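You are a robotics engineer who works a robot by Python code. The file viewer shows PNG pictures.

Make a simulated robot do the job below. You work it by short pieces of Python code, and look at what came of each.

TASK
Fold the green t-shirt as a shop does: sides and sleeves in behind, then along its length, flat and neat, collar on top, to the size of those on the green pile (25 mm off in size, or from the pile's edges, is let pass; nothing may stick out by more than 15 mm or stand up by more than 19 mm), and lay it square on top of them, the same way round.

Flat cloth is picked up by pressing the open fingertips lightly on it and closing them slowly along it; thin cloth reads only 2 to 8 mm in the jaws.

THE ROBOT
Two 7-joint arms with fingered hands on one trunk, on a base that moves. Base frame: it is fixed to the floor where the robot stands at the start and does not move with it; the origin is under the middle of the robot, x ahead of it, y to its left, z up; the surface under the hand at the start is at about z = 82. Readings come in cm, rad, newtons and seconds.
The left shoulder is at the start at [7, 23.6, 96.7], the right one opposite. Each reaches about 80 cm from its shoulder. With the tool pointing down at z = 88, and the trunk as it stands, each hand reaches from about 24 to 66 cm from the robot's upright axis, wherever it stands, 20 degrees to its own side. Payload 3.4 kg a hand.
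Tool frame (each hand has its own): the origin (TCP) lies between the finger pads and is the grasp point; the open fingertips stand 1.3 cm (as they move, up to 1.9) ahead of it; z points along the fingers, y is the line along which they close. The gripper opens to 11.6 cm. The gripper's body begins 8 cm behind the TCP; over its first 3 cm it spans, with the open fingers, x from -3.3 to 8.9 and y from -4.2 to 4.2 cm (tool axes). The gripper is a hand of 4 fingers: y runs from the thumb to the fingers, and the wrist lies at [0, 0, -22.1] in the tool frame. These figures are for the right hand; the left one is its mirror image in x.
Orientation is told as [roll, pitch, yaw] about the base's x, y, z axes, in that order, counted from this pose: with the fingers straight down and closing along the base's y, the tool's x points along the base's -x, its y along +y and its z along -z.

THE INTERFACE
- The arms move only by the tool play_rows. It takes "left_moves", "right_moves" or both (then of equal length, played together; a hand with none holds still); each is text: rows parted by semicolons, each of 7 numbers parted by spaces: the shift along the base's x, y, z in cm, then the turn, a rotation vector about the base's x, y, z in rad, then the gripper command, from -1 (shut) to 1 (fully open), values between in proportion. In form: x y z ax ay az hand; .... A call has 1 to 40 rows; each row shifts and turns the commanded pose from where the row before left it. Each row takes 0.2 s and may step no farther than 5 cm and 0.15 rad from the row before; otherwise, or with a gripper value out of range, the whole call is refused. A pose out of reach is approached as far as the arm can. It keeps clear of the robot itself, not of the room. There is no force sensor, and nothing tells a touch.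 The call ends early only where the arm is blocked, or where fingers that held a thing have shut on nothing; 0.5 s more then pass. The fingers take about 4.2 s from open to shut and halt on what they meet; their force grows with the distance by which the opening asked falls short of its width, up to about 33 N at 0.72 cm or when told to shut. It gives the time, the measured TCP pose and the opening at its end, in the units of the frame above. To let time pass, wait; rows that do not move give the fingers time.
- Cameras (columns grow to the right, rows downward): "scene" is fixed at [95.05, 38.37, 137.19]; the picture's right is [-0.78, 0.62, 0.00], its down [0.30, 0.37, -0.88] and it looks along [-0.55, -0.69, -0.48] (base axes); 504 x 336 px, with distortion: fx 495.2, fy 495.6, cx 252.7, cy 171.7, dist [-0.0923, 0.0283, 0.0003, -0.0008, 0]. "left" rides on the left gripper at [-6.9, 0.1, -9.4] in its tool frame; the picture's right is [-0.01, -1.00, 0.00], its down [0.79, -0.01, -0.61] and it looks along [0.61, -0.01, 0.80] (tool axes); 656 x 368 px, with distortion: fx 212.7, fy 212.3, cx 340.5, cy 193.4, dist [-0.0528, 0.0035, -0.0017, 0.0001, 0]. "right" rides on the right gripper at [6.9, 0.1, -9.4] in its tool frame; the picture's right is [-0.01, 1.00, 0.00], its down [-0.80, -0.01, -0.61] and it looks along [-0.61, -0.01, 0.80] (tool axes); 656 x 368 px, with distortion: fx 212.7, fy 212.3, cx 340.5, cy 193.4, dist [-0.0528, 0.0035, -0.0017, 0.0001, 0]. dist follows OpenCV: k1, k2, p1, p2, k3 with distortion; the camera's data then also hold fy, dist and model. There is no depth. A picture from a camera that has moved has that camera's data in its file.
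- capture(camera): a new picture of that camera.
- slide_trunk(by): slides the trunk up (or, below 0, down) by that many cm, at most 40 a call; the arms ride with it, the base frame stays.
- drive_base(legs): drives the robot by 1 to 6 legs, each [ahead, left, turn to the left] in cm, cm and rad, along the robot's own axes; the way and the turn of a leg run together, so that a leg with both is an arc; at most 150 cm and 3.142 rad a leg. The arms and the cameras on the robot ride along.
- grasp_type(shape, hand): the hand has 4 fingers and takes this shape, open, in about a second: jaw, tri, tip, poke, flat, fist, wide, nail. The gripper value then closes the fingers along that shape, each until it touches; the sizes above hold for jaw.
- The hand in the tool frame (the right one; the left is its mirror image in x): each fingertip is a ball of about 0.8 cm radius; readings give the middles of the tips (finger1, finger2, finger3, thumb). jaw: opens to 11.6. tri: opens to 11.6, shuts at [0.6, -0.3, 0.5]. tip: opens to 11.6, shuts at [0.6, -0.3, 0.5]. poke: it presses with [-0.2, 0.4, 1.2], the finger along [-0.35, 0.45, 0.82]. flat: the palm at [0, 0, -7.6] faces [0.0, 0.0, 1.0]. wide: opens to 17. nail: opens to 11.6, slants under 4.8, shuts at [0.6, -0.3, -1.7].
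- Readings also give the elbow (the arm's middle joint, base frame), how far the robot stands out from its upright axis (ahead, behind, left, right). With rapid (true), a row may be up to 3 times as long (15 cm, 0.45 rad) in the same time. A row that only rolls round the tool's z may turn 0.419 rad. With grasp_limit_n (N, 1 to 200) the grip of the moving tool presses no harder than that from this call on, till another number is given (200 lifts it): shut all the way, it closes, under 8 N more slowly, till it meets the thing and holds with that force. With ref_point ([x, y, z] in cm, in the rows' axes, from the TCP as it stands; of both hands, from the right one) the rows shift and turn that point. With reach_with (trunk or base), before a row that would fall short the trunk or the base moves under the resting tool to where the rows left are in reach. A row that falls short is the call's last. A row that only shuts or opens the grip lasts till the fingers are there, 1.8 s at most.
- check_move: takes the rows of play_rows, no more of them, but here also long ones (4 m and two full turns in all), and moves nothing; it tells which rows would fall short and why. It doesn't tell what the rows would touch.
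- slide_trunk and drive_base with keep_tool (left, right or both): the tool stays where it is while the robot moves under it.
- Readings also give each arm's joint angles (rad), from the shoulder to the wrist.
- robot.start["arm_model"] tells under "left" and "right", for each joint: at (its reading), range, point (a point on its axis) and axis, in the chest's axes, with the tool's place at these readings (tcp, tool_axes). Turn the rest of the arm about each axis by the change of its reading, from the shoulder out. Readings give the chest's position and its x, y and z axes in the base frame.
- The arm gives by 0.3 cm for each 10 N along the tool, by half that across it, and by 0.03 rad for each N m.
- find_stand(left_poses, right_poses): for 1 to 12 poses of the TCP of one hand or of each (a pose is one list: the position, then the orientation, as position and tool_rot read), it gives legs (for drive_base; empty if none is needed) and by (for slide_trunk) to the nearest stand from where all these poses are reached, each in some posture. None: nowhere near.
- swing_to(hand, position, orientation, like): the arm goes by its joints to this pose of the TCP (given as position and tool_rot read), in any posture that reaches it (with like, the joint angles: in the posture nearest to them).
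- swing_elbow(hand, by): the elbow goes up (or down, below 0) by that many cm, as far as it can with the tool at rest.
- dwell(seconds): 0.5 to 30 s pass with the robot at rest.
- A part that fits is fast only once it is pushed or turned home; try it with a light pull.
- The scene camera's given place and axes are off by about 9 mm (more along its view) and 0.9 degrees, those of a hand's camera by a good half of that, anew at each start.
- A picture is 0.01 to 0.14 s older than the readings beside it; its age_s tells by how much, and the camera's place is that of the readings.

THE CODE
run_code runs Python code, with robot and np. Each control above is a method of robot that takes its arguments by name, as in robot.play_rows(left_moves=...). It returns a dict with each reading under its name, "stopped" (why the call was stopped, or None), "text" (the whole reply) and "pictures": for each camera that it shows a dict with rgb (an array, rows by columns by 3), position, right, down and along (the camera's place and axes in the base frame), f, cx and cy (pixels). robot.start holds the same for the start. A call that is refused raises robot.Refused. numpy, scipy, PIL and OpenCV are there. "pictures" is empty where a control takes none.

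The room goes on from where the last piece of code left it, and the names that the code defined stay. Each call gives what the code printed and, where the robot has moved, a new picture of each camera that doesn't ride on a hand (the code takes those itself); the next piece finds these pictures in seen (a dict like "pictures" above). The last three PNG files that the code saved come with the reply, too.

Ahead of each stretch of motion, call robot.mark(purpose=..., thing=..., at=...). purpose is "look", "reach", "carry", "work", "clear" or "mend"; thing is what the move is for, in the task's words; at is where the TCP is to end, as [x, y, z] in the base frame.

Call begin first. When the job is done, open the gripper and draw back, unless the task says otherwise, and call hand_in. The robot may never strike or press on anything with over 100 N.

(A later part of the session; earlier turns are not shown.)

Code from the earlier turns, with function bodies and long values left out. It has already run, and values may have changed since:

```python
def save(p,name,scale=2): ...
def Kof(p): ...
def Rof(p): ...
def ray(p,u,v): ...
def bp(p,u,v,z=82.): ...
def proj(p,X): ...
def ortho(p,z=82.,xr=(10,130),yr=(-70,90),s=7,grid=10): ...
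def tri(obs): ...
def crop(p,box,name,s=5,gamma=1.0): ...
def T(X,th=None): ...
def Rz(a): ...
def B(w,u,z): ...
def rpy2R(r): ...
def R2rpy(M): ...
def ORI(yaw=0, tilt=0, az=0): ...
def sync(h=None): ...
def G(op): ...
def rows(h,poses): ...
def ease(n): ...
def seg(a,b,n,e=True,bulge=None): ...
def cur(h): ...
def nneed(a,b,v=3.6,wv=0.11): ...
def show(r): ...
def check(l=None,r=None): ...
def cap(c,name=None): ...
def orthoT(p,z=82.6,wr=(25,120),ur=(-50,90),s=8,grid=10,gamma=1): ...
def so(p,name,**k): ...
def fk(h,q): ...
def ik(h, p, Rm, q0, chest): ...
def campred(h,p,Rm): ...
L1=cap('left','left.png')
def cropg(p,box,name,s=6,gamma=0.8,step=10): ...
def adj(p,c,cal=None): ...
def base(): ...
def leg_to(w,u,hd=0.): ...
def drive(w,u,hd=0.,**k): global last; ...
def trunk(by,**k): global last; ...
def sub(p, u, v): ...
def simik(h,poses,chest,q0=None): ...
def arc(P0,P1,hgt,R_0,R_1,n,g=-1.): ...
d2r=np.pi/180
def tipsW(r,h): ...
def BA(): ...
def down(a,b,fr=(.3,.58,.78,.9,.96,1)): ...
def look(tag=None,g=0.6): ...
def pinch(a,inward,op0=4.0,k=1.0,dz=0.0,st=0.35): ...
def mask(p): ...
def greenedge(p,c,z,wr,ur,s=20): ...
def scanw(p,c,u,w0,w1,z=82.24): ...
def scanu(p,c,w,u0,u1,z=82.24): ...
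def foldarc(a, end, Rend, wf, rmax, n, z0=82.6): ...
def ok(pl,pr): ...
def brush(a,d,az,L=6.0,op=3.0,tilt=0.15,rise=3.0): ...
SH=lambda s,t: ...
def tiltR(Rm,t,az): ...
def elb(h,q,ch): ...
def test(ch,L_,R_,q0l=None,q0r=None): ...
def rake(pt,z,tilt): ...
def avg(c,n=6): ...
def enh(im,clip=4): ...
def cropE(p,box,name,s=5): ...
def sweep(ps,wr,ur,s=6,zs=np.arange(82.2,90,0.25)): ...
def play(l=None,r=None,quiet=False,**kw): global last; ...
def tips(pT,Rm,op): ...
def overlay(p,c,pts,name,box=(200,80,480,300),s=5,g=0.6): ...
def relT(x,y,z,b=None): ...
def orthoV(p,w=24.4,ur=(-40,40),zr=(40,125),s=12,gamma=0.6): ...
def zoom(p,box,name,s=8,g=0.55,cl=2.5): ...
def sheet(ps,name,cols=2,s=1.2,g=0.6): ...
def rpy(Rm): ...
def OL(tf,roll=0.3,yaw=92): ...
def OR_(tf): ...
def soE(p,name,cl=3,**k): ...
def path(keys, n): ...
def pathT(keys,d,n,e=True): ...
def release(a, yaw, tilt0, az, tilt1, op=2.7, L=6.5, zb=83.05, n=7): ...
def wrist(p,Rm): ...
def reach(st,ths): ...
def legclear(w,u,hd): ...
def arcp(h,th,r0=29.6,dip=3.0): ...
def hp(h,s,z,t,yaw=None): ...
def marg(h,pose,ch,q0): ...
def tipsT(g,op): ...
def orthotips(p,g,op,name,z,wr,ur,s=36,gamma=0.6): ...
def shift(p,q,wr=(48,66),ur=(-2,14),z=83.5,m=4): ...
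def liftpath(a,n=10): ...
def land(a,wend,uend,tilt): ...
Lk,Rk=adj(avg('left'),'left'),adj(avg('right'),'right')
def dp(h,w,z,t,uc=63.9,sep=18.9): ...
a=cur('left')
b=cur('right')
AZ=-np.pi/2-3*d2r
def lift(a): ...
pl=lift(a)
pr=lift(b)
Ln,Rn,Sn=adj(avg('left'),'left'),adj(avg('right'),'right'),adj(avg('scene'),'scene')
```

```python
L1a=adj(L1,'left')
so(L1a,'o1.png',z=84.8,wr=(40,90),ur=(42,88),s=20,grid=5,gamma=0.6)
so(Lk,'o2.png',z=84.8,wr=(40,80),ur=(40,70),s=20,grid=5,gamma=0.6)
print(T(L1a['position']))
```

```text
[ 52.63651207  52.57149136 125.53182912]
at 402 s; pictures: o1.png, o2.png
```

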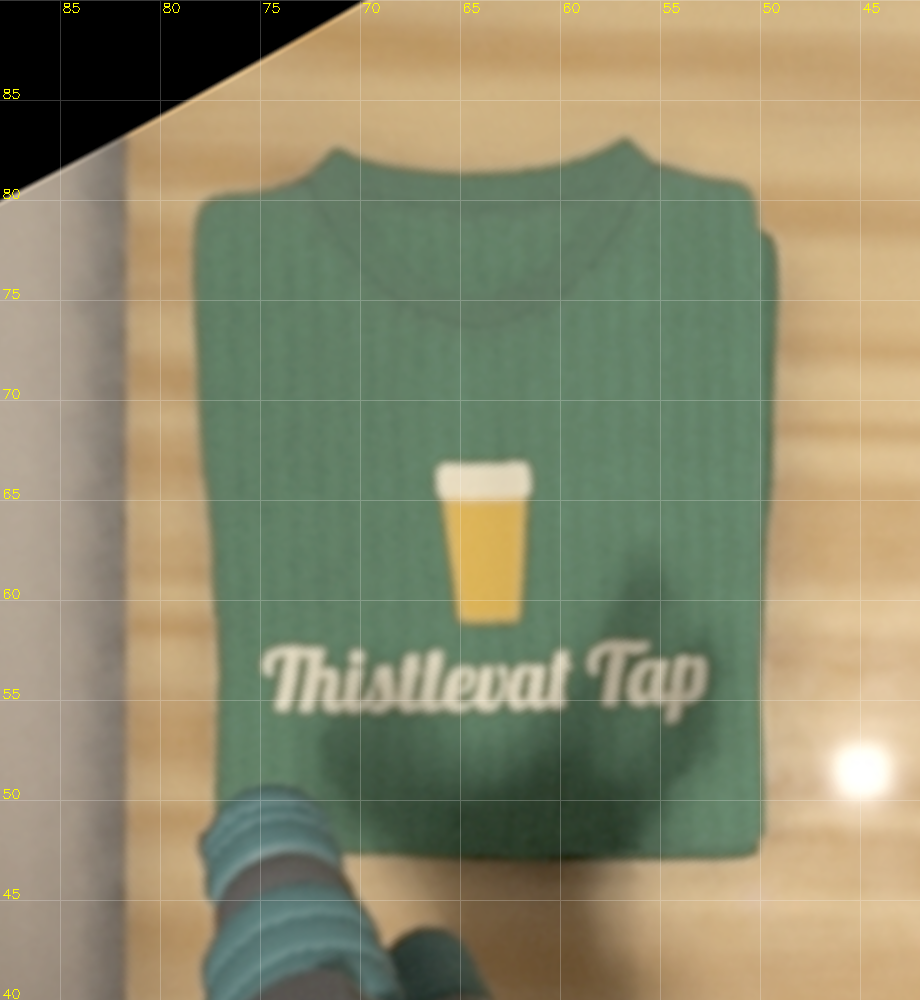

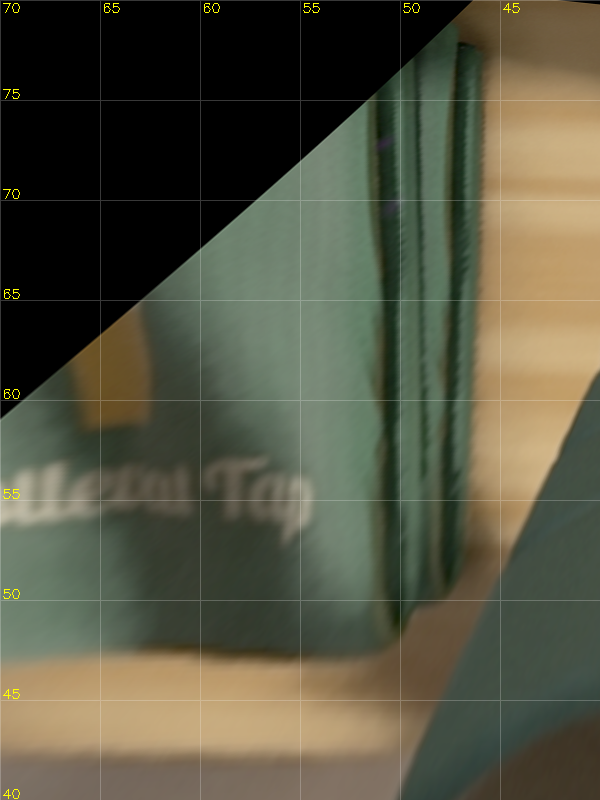

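```python
drive(28,26,0.55)
l,r,s=look()
```

```text
t 405.6 stopped None base [33.88, 17.69, 0.313] chest z 122.65
  left T [ 68.6   57.2  119.48] cmd [ 68.6   57.2  119.48] rot [-1.014, -0.004, 0.991] open 1.55 q [1.546, 0.986, -1.253, 2.128, -1.728, 0.855, 0.344] elb [ 25.  77. 123.]
  right T [ 62.48  39.32 119.45] cmd [ 62.48  39.32 119.45] rot [1.016, 0.0, -2.15] open 1.63 q [2.609, -0.059, -1.901, 1.984, -1.196, 1.833, -0.602] elb [ 57.  21. 146.]
base T [28.399 25.579  0.565]
at 407 s; pictures: scene, left.png, right.png, scene.png
```

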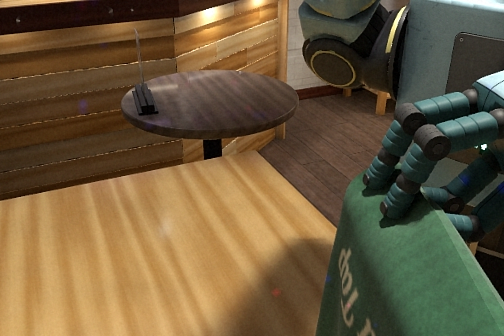

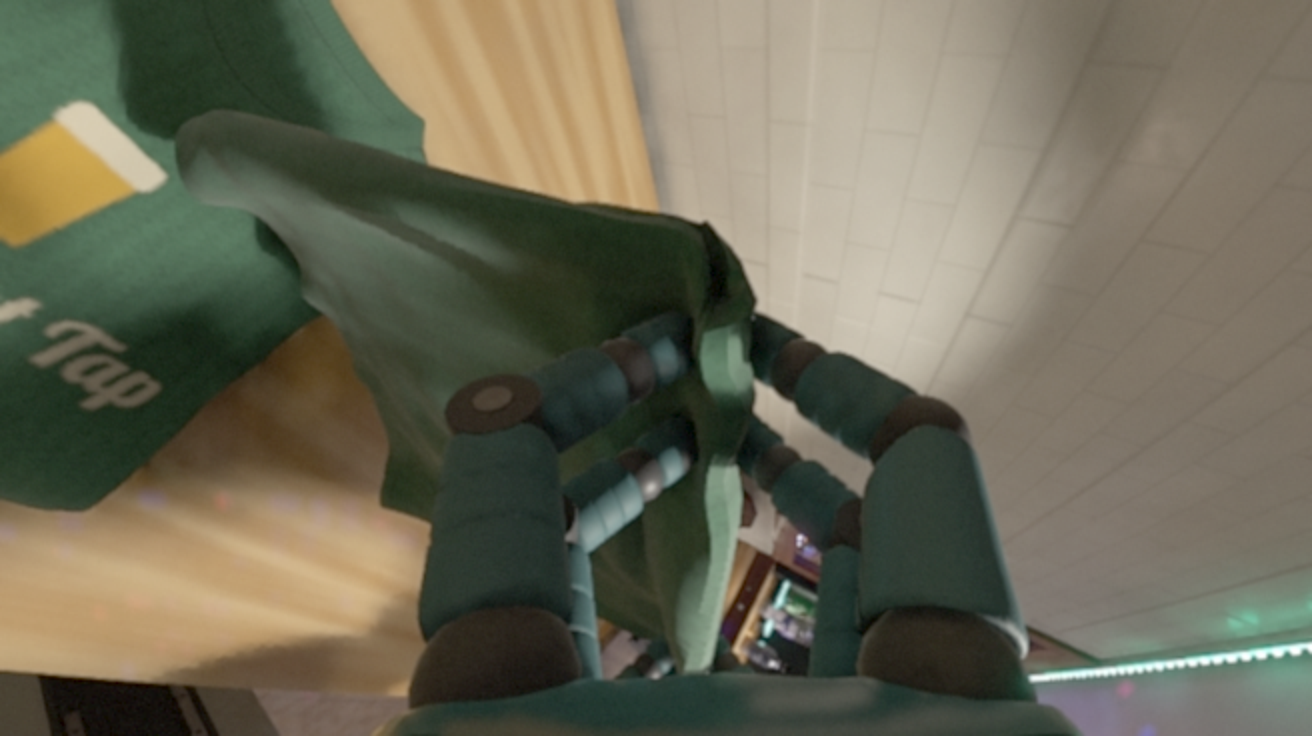

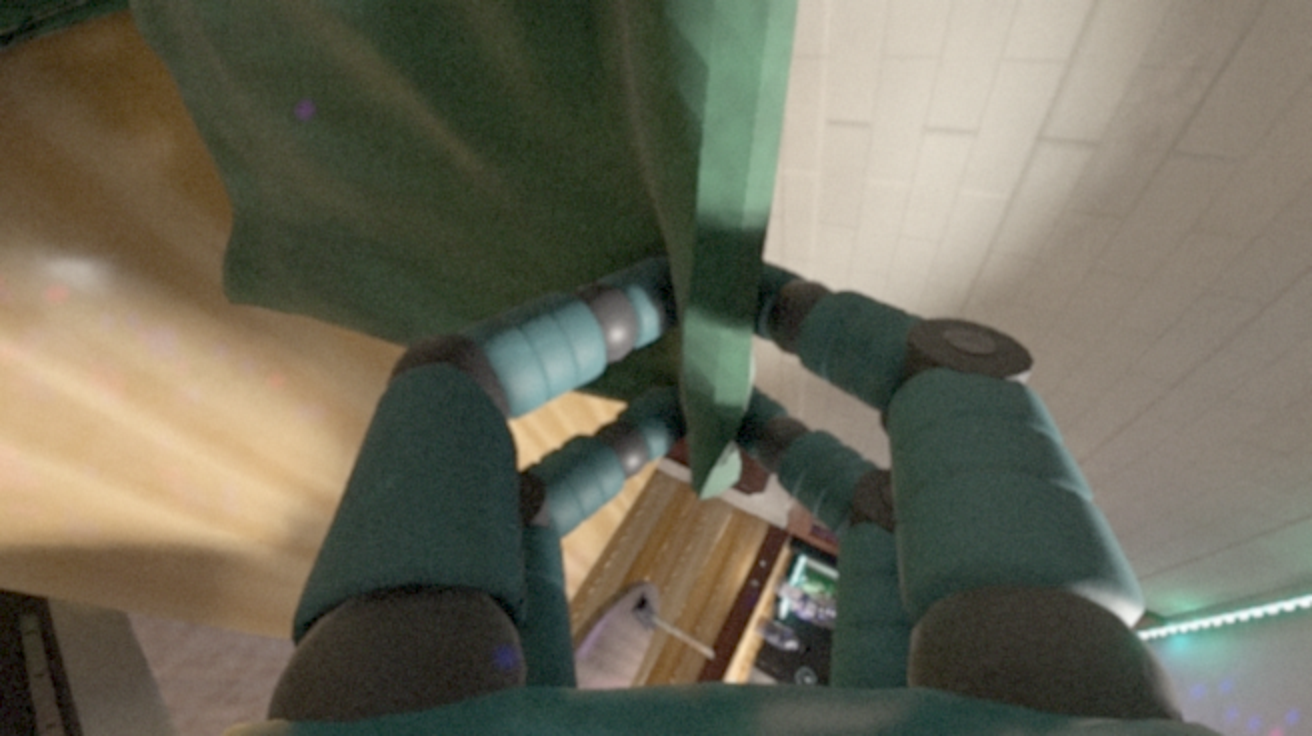

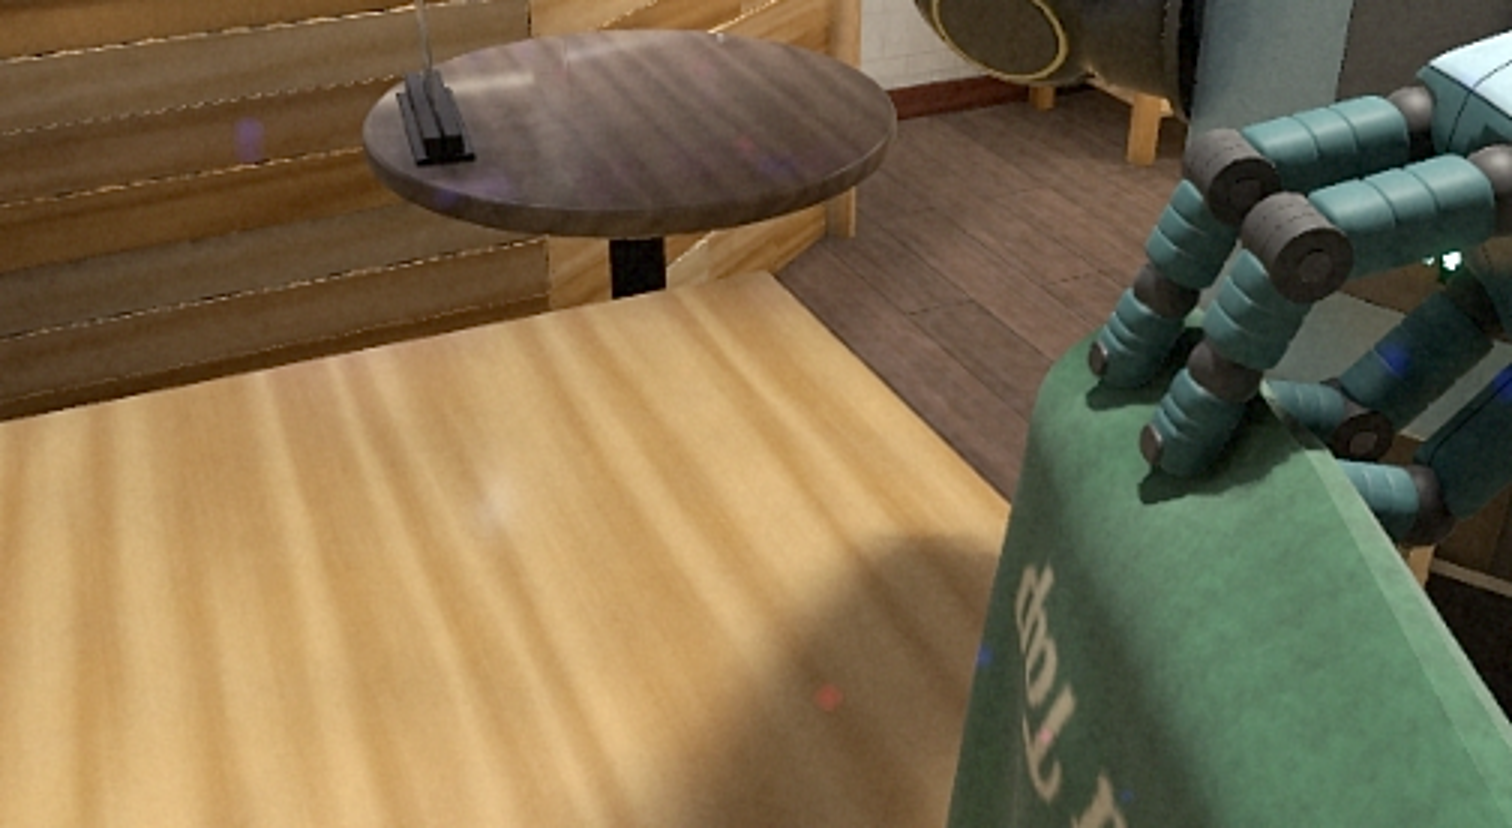

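```python
PSI=88.7*d2r; SEP=18.9
def dq(h,w,z,t,u=None):
    uc=63.7+(w-51.3)*np.tan(0.7*d2r) if u is None else u
    sg=1 if h=='left' else -1
    return (B(w+sg*SEP/2*np.cos(PSI),uc+sg*SEP/2*np.sin(PSI),z),ORI(PSI+(0 if h=='left' else np.pi),t*d2r,PSI-np.pi/2),-1.)
a=cur('left'); b=cur('right')
pl=seg(a,dq('left',90,118,68),16,bulge=(0,0,0.8)); pr=seg(b,dq('right',90,118,68),16,bulge=(0,0,0.8))
p2l=seg(pl[-1],dq('left',86,111,66),6); p2r=seg(pr[-1],dq('right',86,111,66),6)
print(robot.check_move(left_moves=rows('left',pl+p2l),right_moves=rows('right',pr+p2r))['text'])
ch=(*base()[:2],122.65,base()[2])
for h,pp in(('left',pl+p2l),('right',pr+p2r)):
    for (q,e),x in list(zip(simik(h,pp,ch),pp))[::3]: print(h,T(x[0]).round(1),'%.1f'%e,q.round(2),elb(h,q,ch).round(0))
```

```text
every row is in reach
left fingertips at the last pose, as now bent (base frame): [[102.0, 51.7, 110.5], [101.1, 48.0, 110.5], [102.2, 47.7, 112.1], [103.0, 51.3, 112.1]]
right fingertips at the last pose, as now bent (base frame): [[97.9, 33.2, 111.9], [96.9, 29.5, 112.0], [95.9, 29.8, 110.3], [96.9, 33.5, 110.4]]
left [ 69.4  57.8 119.5] 0.0 [ 1.54  0.97 -1.26  2.08 -1.72  0.84  0.3 ] [ 25.  76. 123.]
left [ 72.9  60.5 119.7] 0.0 [ 1.53  0.9  -1.27  1.93 -1.75  0.81  0.27] [ 27.  76. 123.]
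left [ 77.7  64.1 119.6] 0.0 [ 1.52  0.79 -1.29  1.72 -1.78  0.75  0.22] [ 30.  75. 122.]
left [ 82.8  68.  119.2] 0.0 [ 1.51  0.65 -1.3   1.45 -1.78  0.68  0.13] [ 33.  74. 122.]
left [ 87.3  71.4 118.6] 0.0 [ 1.5   0.5  -1.29  1.16 -1.74  0.61  0.  ] [ 37.  72. 122.]
left [ 90.2  73.6 118. ] 0.0 [ 1.49  0.37 -1.25  0.91 -1.67  0.57 -0.15] [ 40.  70. 121.]
left [ 88.2  73.6 114.5] 0.0 [ 1.43  0.47 -1.29  1.07 -1.74  0.53 -0.05] [ 38.  71. 120.]
left [ 86.2  73.6 111. ] 0.0 [ 1.37  0.55 -1.32  1.19 -1.81  0.49  0.03] [ 36.  72. 118.]
right [ 63.5  39.9 119.5] 0.0 [ 2.59 -0.07 -1.93  1.94 -1.24  1.82 -0.64] [ 57.  21. 145.]
right [ 67.9  42.4 119.7] 0.0 [ 2.55 -0.07 -2.02  1.87 -1.37  1.76 -0.76] [ 58.  22. 145.]
right [ 73.9  45.8 119.6] 0.0 [ 2.48 -0.07 -2.14  1.74 -1.54  1.65 -0.9 ] [ 59.  23. 143.]
right [ 80.5  49.5 119.2] 0.0 [ 2.38 -0.1  -2.26  1.55 -1.68  1.52 -1.04] [ 61.  24. 141.]
right [ 86.1  52.6 118.6] 0.0 [ 2.27 -0.13 -2.34  1.35 -1.78  1.39 -1.15] [ 62.  26. 138.]
right [ 89.8  54.7 118. ] 0.0 [ 2.17 -0.16 -2.39  1.18 -1.84  1.3  -1.23] [ 63.  27. 136.]
right [ 87.8  54.7 114.5] 0.0 [ 2.14 -0.18 -2.39  1.24 -1.85  1.32 -1.14] [ 63.  28. 135.]
right [ 85.8  54.7 111. ] 0.0 [ 2.11 -0.21 -2.4   1.29 -1.86  1.33 -1.05] [ 63.  28. 134.]
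at 407 s; pictures: scene
```

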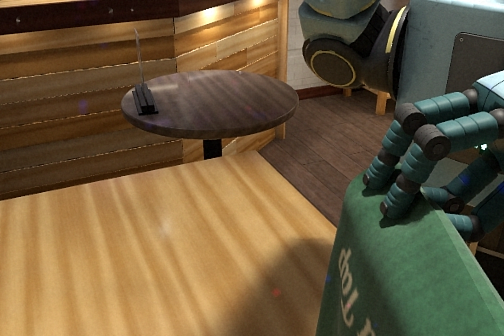

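```python
print([np.round(proj(adj(p,c),B(82.5,60.9,137)),0) for p,c in((l,'left'),(r,'right'))])
play(pl,pr); l,r,s=look()
```

```text
[array([-10000., -10000.]), array([-10000., -10000.])]
t 411.1 stopped None base [33.87, 17.69, 0.313] chest z 122.7
  left T [ 90.25  73.64 117.99] cmd [ 90.21  73.62 118.  ] rot [-1.185, 0.002, 1.297] open 1.55 q [1.494, 0.391, -1.262, 0.967, -1.719, 0.571, -0.077] elb [ 40.  70. 122.]
  right T [ 89.78  54.69 117.98] cmd [ 89.79  54.73 118.  ] rot [1.187, 0.002, -1.852] open 1.62 q [2.1, -0.051, -2.218, 1.229, -2.016, 1.422, -1.25] elb [ 65.  26. 135.]
at 413 s; pictures: scene, left.png, right.png, scene.png
```

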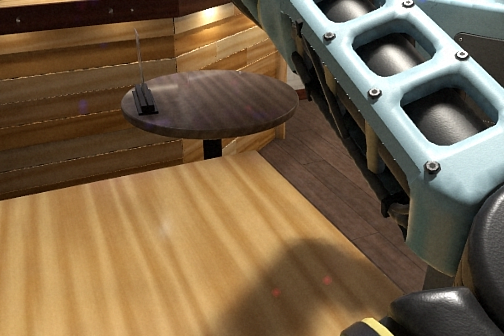

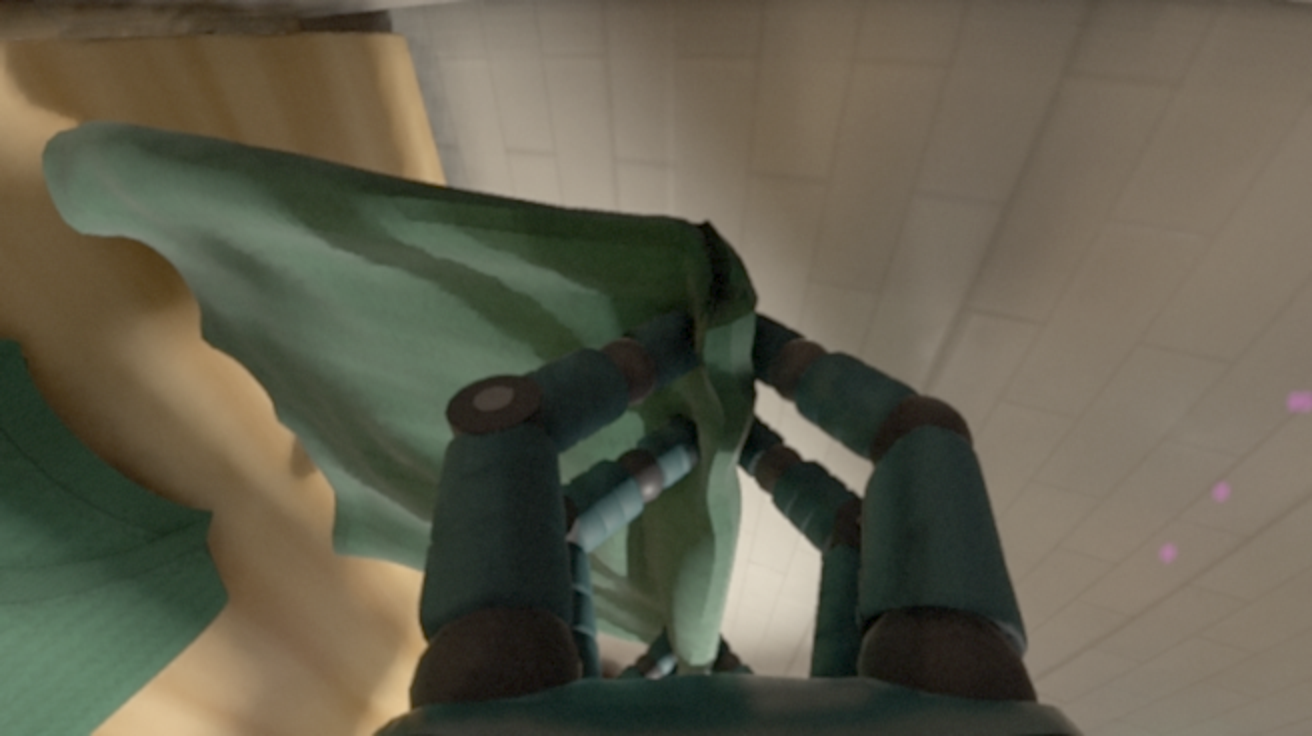

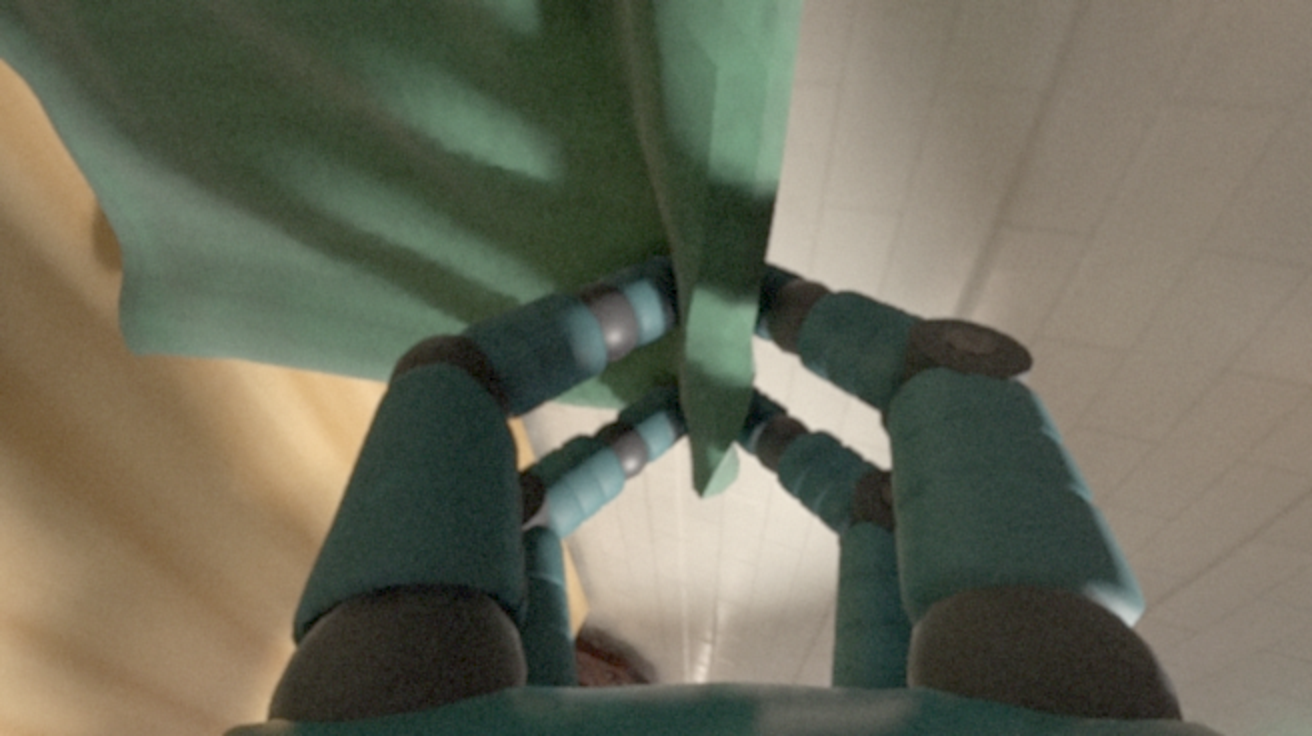

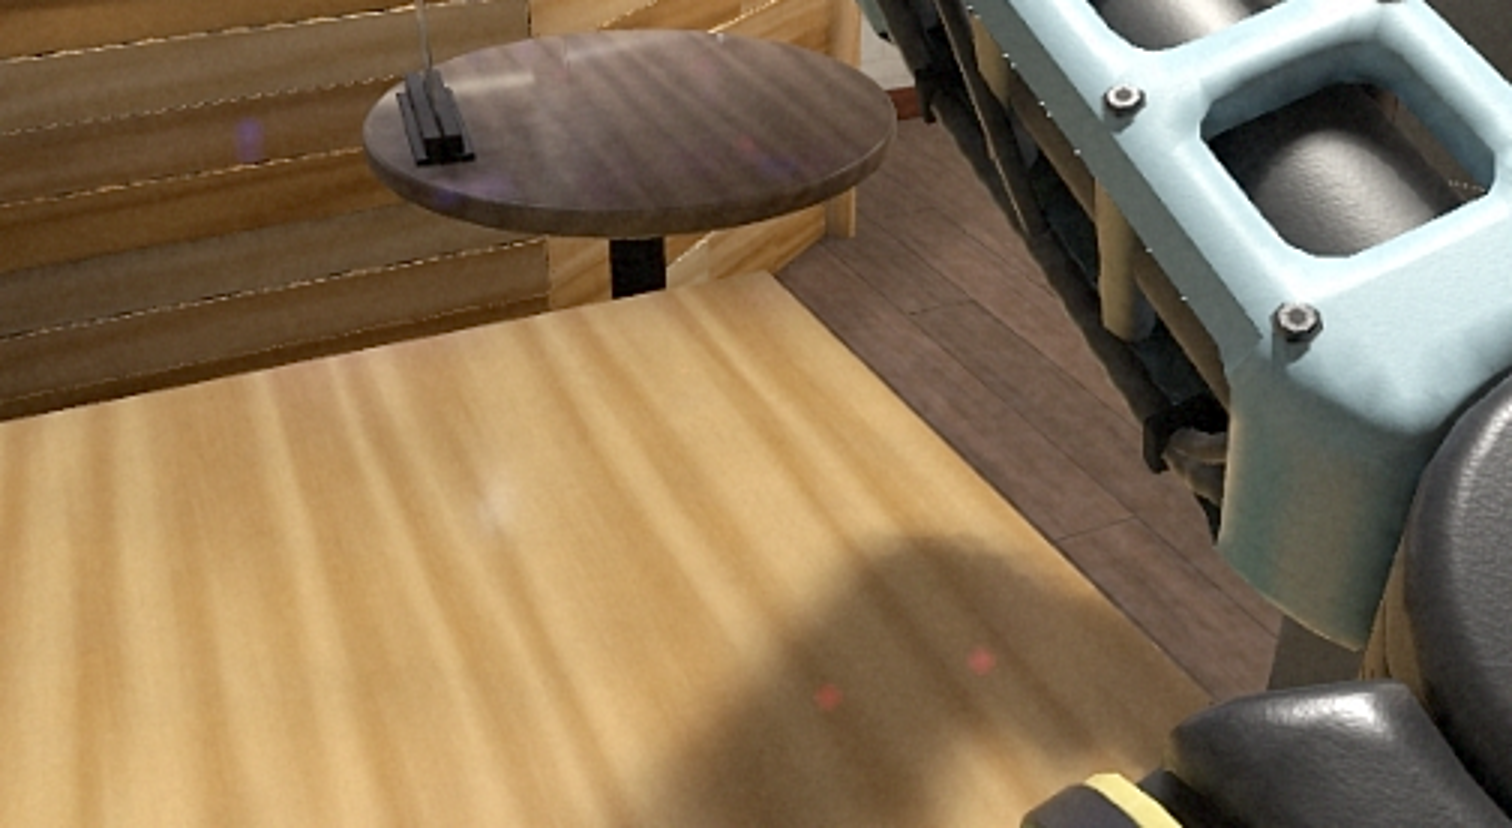

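```python
Lp,Rp=adj(avg('left'),'left'),adj(avg('right'),'right')
print(T(Lp['position']).round(1),T(Rp['position']).round(1))
X,e=tri([(Lp,167,276),(Rp,63,176)]); print('right hem corner',T(X).round(1),e)
X,e=tri([(Lp,167,247),(Rp,61,125)]); print('notch',T(X).round(1),e)
for n,(u_,v_),z in(('left corner',(23,75),90),('left outer',(50,62),90),('bump',(101,167),89),('mid',(137,205),89.7),('pile tipR',(106,257),84.3),('pile tipL',(10,170),84.3),('pile shoulder',(114,300),84.6)):
    print(n,T(bp(Lp,u_,v_,z)).round(1))
so(Lp,'o1.png',z=89.5,wr=(70,100),ur=(42,88),s=22,grid=5,gamma=0.55)
```

```text
[ 81.2  81.7 121.2] [ 81.3  60.9 121.1]
right hem corner [85.9 50.7 89.2] [array([-2.2,  1.8]), array([ 4.3, -2. ])]
notch [88.6 55.  88.8] [array([-2.3,  1.5]), array([ 4.3, -1.4])]
left corner [87.6 79.5 90. ]
left outer [89.7 80.1 90. ]
bump [88.5 69.8 89. ]
mid [89.  64.  89.7]
pile tipR [83.3 56.7 84.3]
pile tipL [83.  71.5 84.3]
pile shoulder [80.1 49.9 84.6]
at 413 s; pictures: o1.png
```

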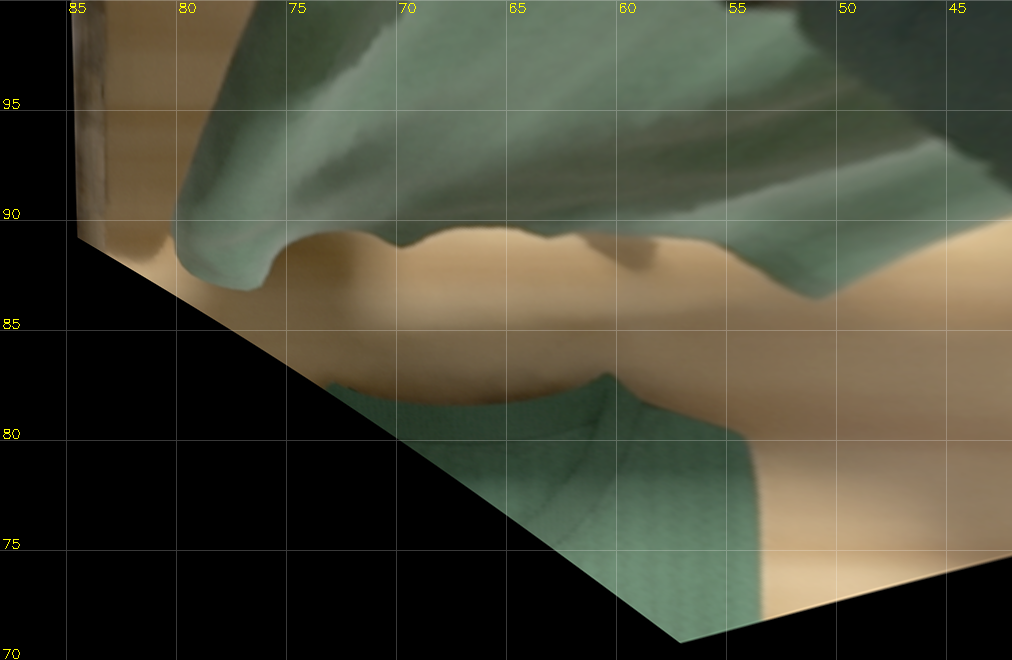

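```python
def dpath(h,keys,n,e=True):
    ks=[cur(h)]+[dq(h,*k) for k in keys]
    d=np.r_[0,np.cumsum([np.linalg.norm(ks[i+1][0]-ks[i][0]) for i in range(len(keys))])]; return pathT(ks,d/d[-1],n,e)
keys=[(89.8,114.3,67,63.6),(88.2,111.8,66,63.3)]
pl=dpath('left',keys,7); pr=dpath('right',keys,7); ok(pl,pr); play(pl,pr)
w0,u0,h0=base(); drive(w0-9,u0,h0)
l,r,s=look()
```

```text
t 415.9 stopped None base [33.87, 17.69, 0.313] chest z 122.7
  left T [ 88.36  72.75 111.76] cmd [ 88.41  72.75 111.8 ] rot [-1.152, 0.002, 1.297] open 1.55 q [1.398, 0.48, -1.319, 1.127, -1.847, 0.504, 0.068] elb [ 37.  72. 119.]
  right T [ 87.98  53.85 111.78] cmd [ 87.99  53.85 111.8 ] rot [1.157, 0.0, -1.847] open 1.62 q [2.033, -0.047, -2.253, 1.335, -2.054, 1.431, -1.107] elb [ 66.  26. 133.]
t 417.9 stopped None base [25.69, 20.34, 0.313] chest z 122.69
  left T [ 79.54  72.76 111.75] cmd [ 79.54  72.76 111.75] rot [-1.15, 0.004, 1.297] open 1.55 q [1.398, 0.48, -1.318, 1.127, -1.847, 0.506, 0.068] elb [ 28.  72. 119.]
  right T [ 79.19  53.86 111.71] cmd [ 79.19  53.86 111.71] rot [1.152, 0.0, -1.848] open 1.62 q [2.033, -0.047, -2.251, 1.332, -2.049, 1.431, -1.11] elb [ 57.  26. 133.]
base T [19.807 26.103  0.565]
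at 419 s; pictures: scene, left.png, right.png, scene.png
```

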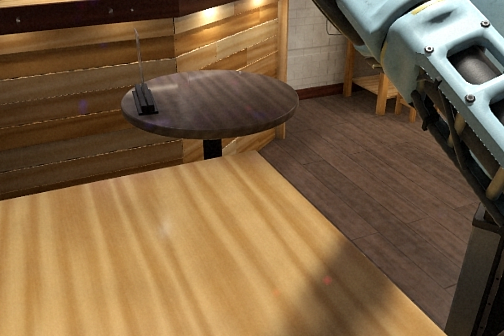

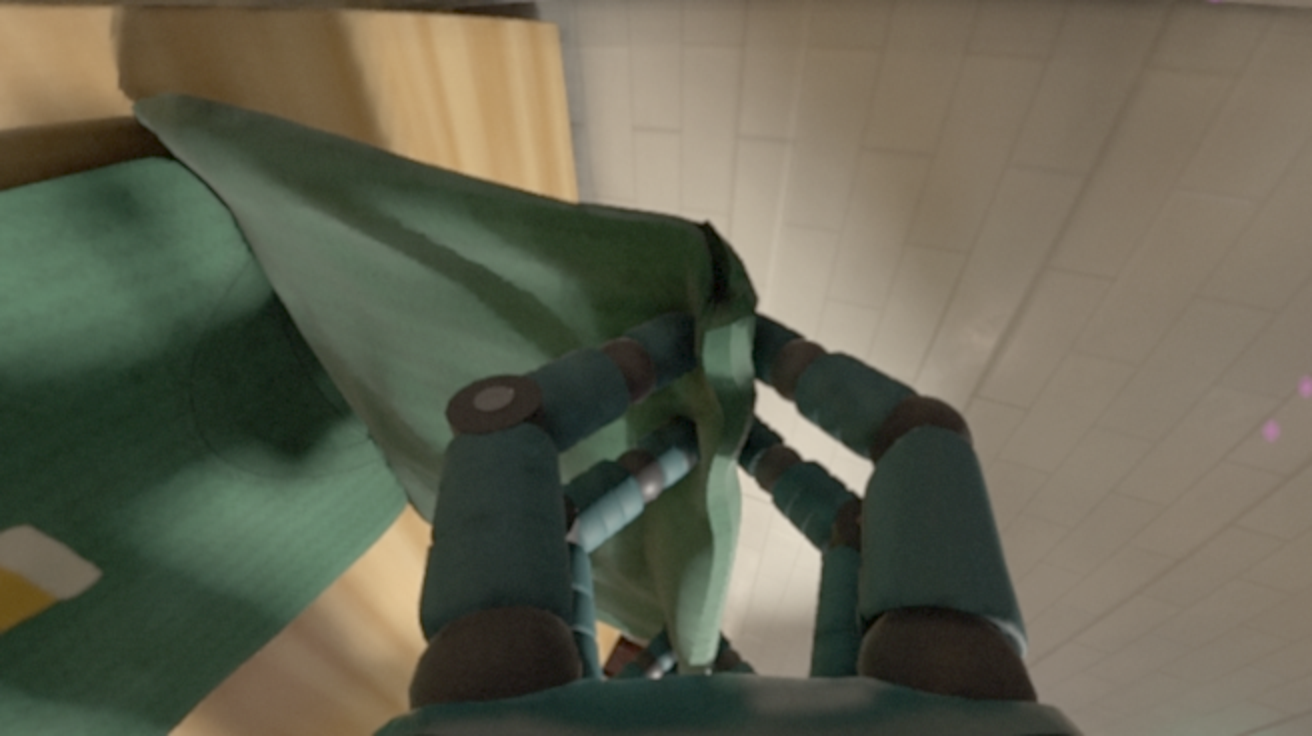

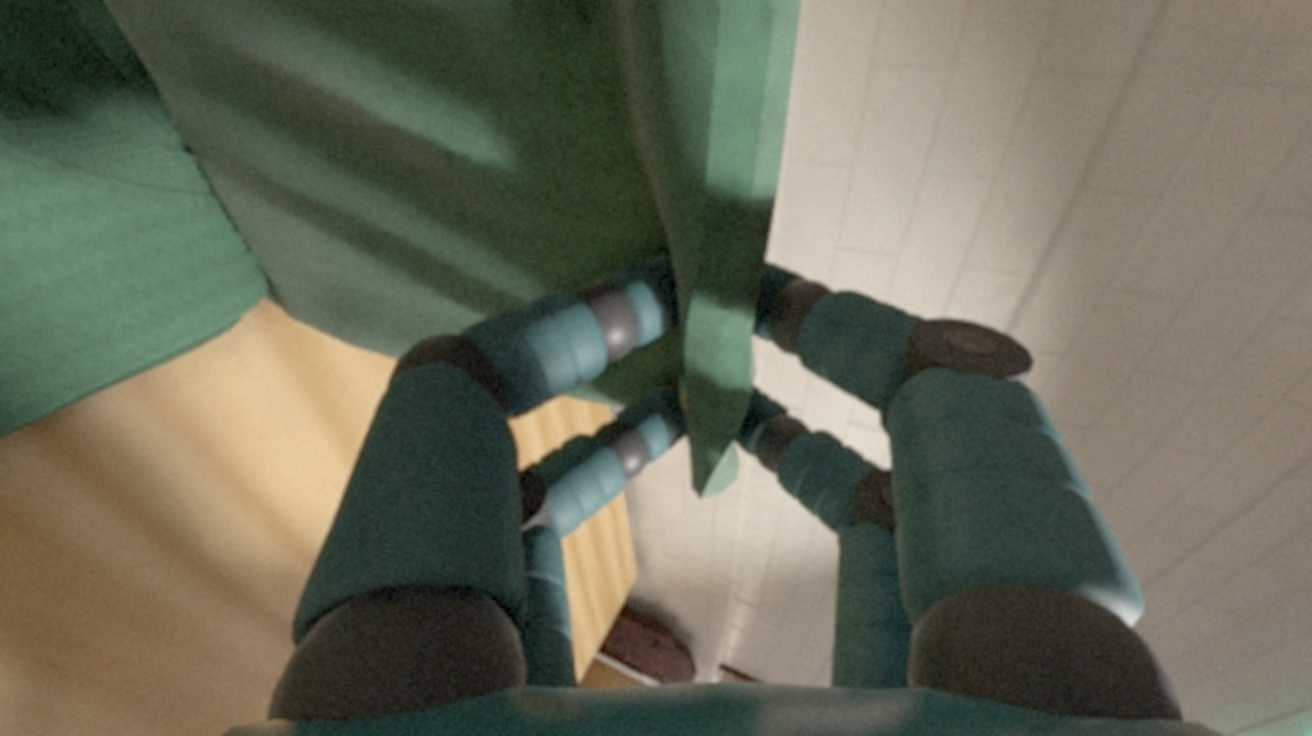

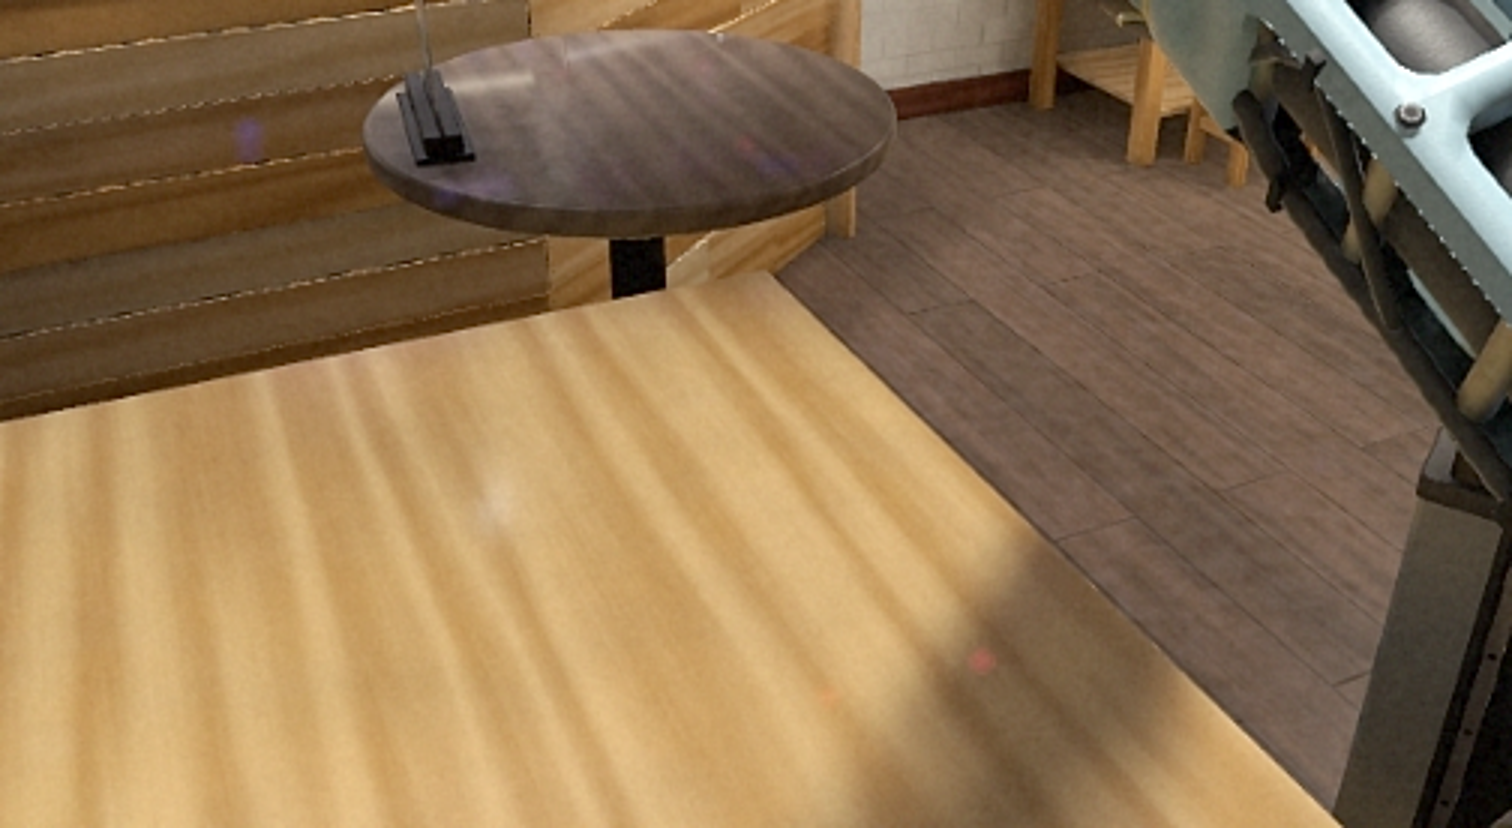

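```python
Lq,Rq=adj(avg('left'),'left'),adj(avg('right'),'right')
so(Lq,'o1.png',z=84.2,wr=(62,95),ur=(42,88),s=24,grid=5,gamma=0.55)
zoom(Lq,(40,30,220,270),'z1.png',s=5)
zoom(Rq,(30,0,230,200),'z2.png',s=5)
print(T(Lq['position']),T(Rq['position']))
```

```text
[ 70.3807181   80.7965891  115.32403328] [ 70.62357234  60.09018665 115.23196314]
at 419 s; pictures: o1.png, z1.png, z2.png
```

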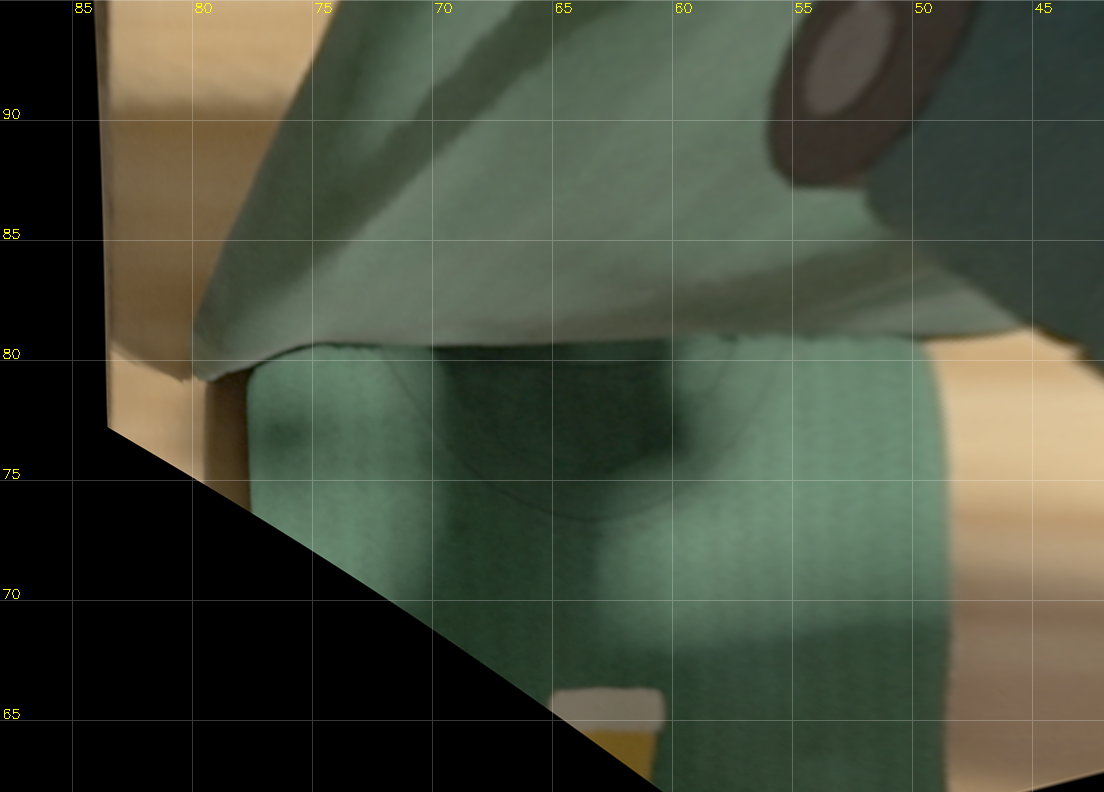

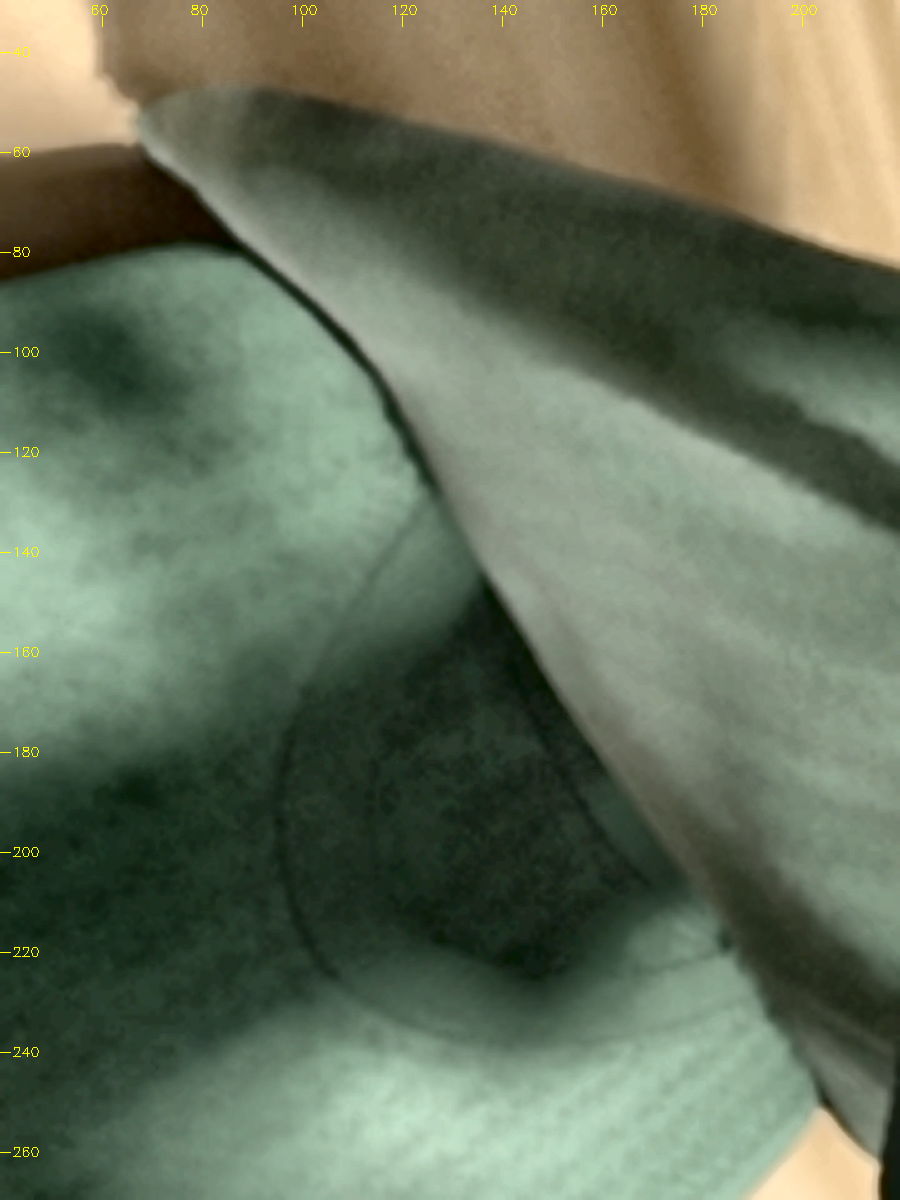

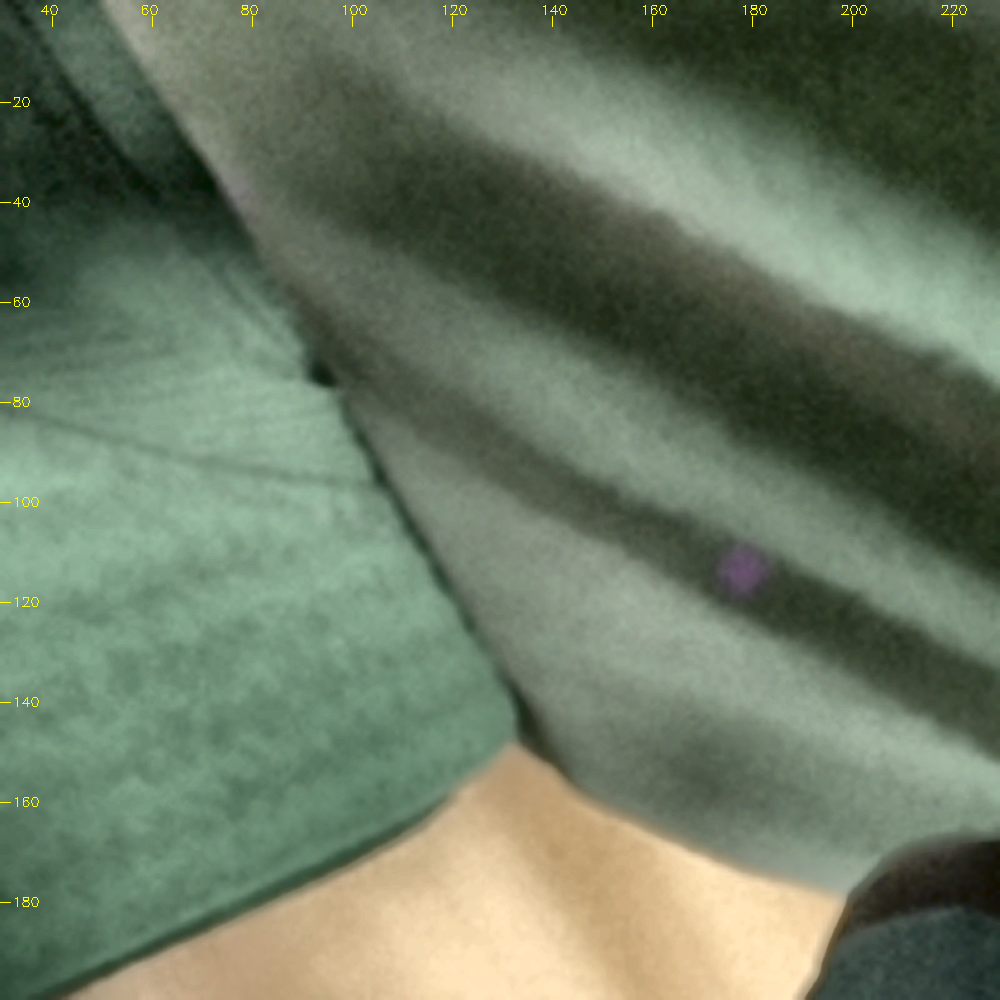

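```python
def onw(p,u_,v_,w):
    d=T(ray(p,u_,v_)); o=T(p['position']); return (o+d*(w-o[0])/d[0]).round(1)
for uv in((133,148),(147,159),(175,172),(200,179),(280,201)):
    print(uv,[onw(Rq,*uv,w) for w in(79.5,80.5)])
for uv in((67,54),(85,47),(130,55),(200,76),(290,102),(345,111)):
    print(uv,[onw(Lq,*uv,w) for w in(79.5,81)])
print('pile R edge',T(bp(Rq,60,193,84.6)).round(1),T(bp(Rq,118,162,84.6)).round(1),'pile L edge',T(bp(Lq,45,85,84.6)).round(1))
```

```text
(133, 148) [array([79.5, 50.9, 87. ]), array([80.5, 49.8, 83.8])]
(147, 159) [array([79.5, 49.9, 88.7]), array([80.5, 48.8, 85.7])]
(175, 172) [array([79.5, 49.4, 93.2]), array([80.5, 48.1, 90.7])]
(200, 179) [array([79.5, 49.5, 97.1]), array([80.5, 48.4, 95. ])]
(280, 201) [array([ 79.5,  50. , 106.2]), array([ 80.5,  48.8, 105.2])]
(67, 54) [array([79.5, 79.7, 83.4]), array([81. , 79.5, 78.1])]
(85, 47) [array([79.5, 80.2, 88.2]), array([81. , 80.1, 83.7])]
(130, 55) [array([79.5, 79.6, 95. ]), array([81. , 79.4, 91.6])]
(200, 76) [array([ 79.5,  78.6, 102. ]), array([81. , 78.2, 99.8])]
(290, 102) [array([ 79.5,  77.8, 108.4]), array([ 81. ,  77.3, 107.2])]
(345, 111) [array([ 79.5,  77.7, 111.4]), array([ 81. ,  77.2, 110.8])]
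pile R edge [72.7 49.  84.6] [78.2 49.4 84.6] pile L edge [76.5 77.7 84.6]
at 419 s; pictures: none, as the robot has not moved
```

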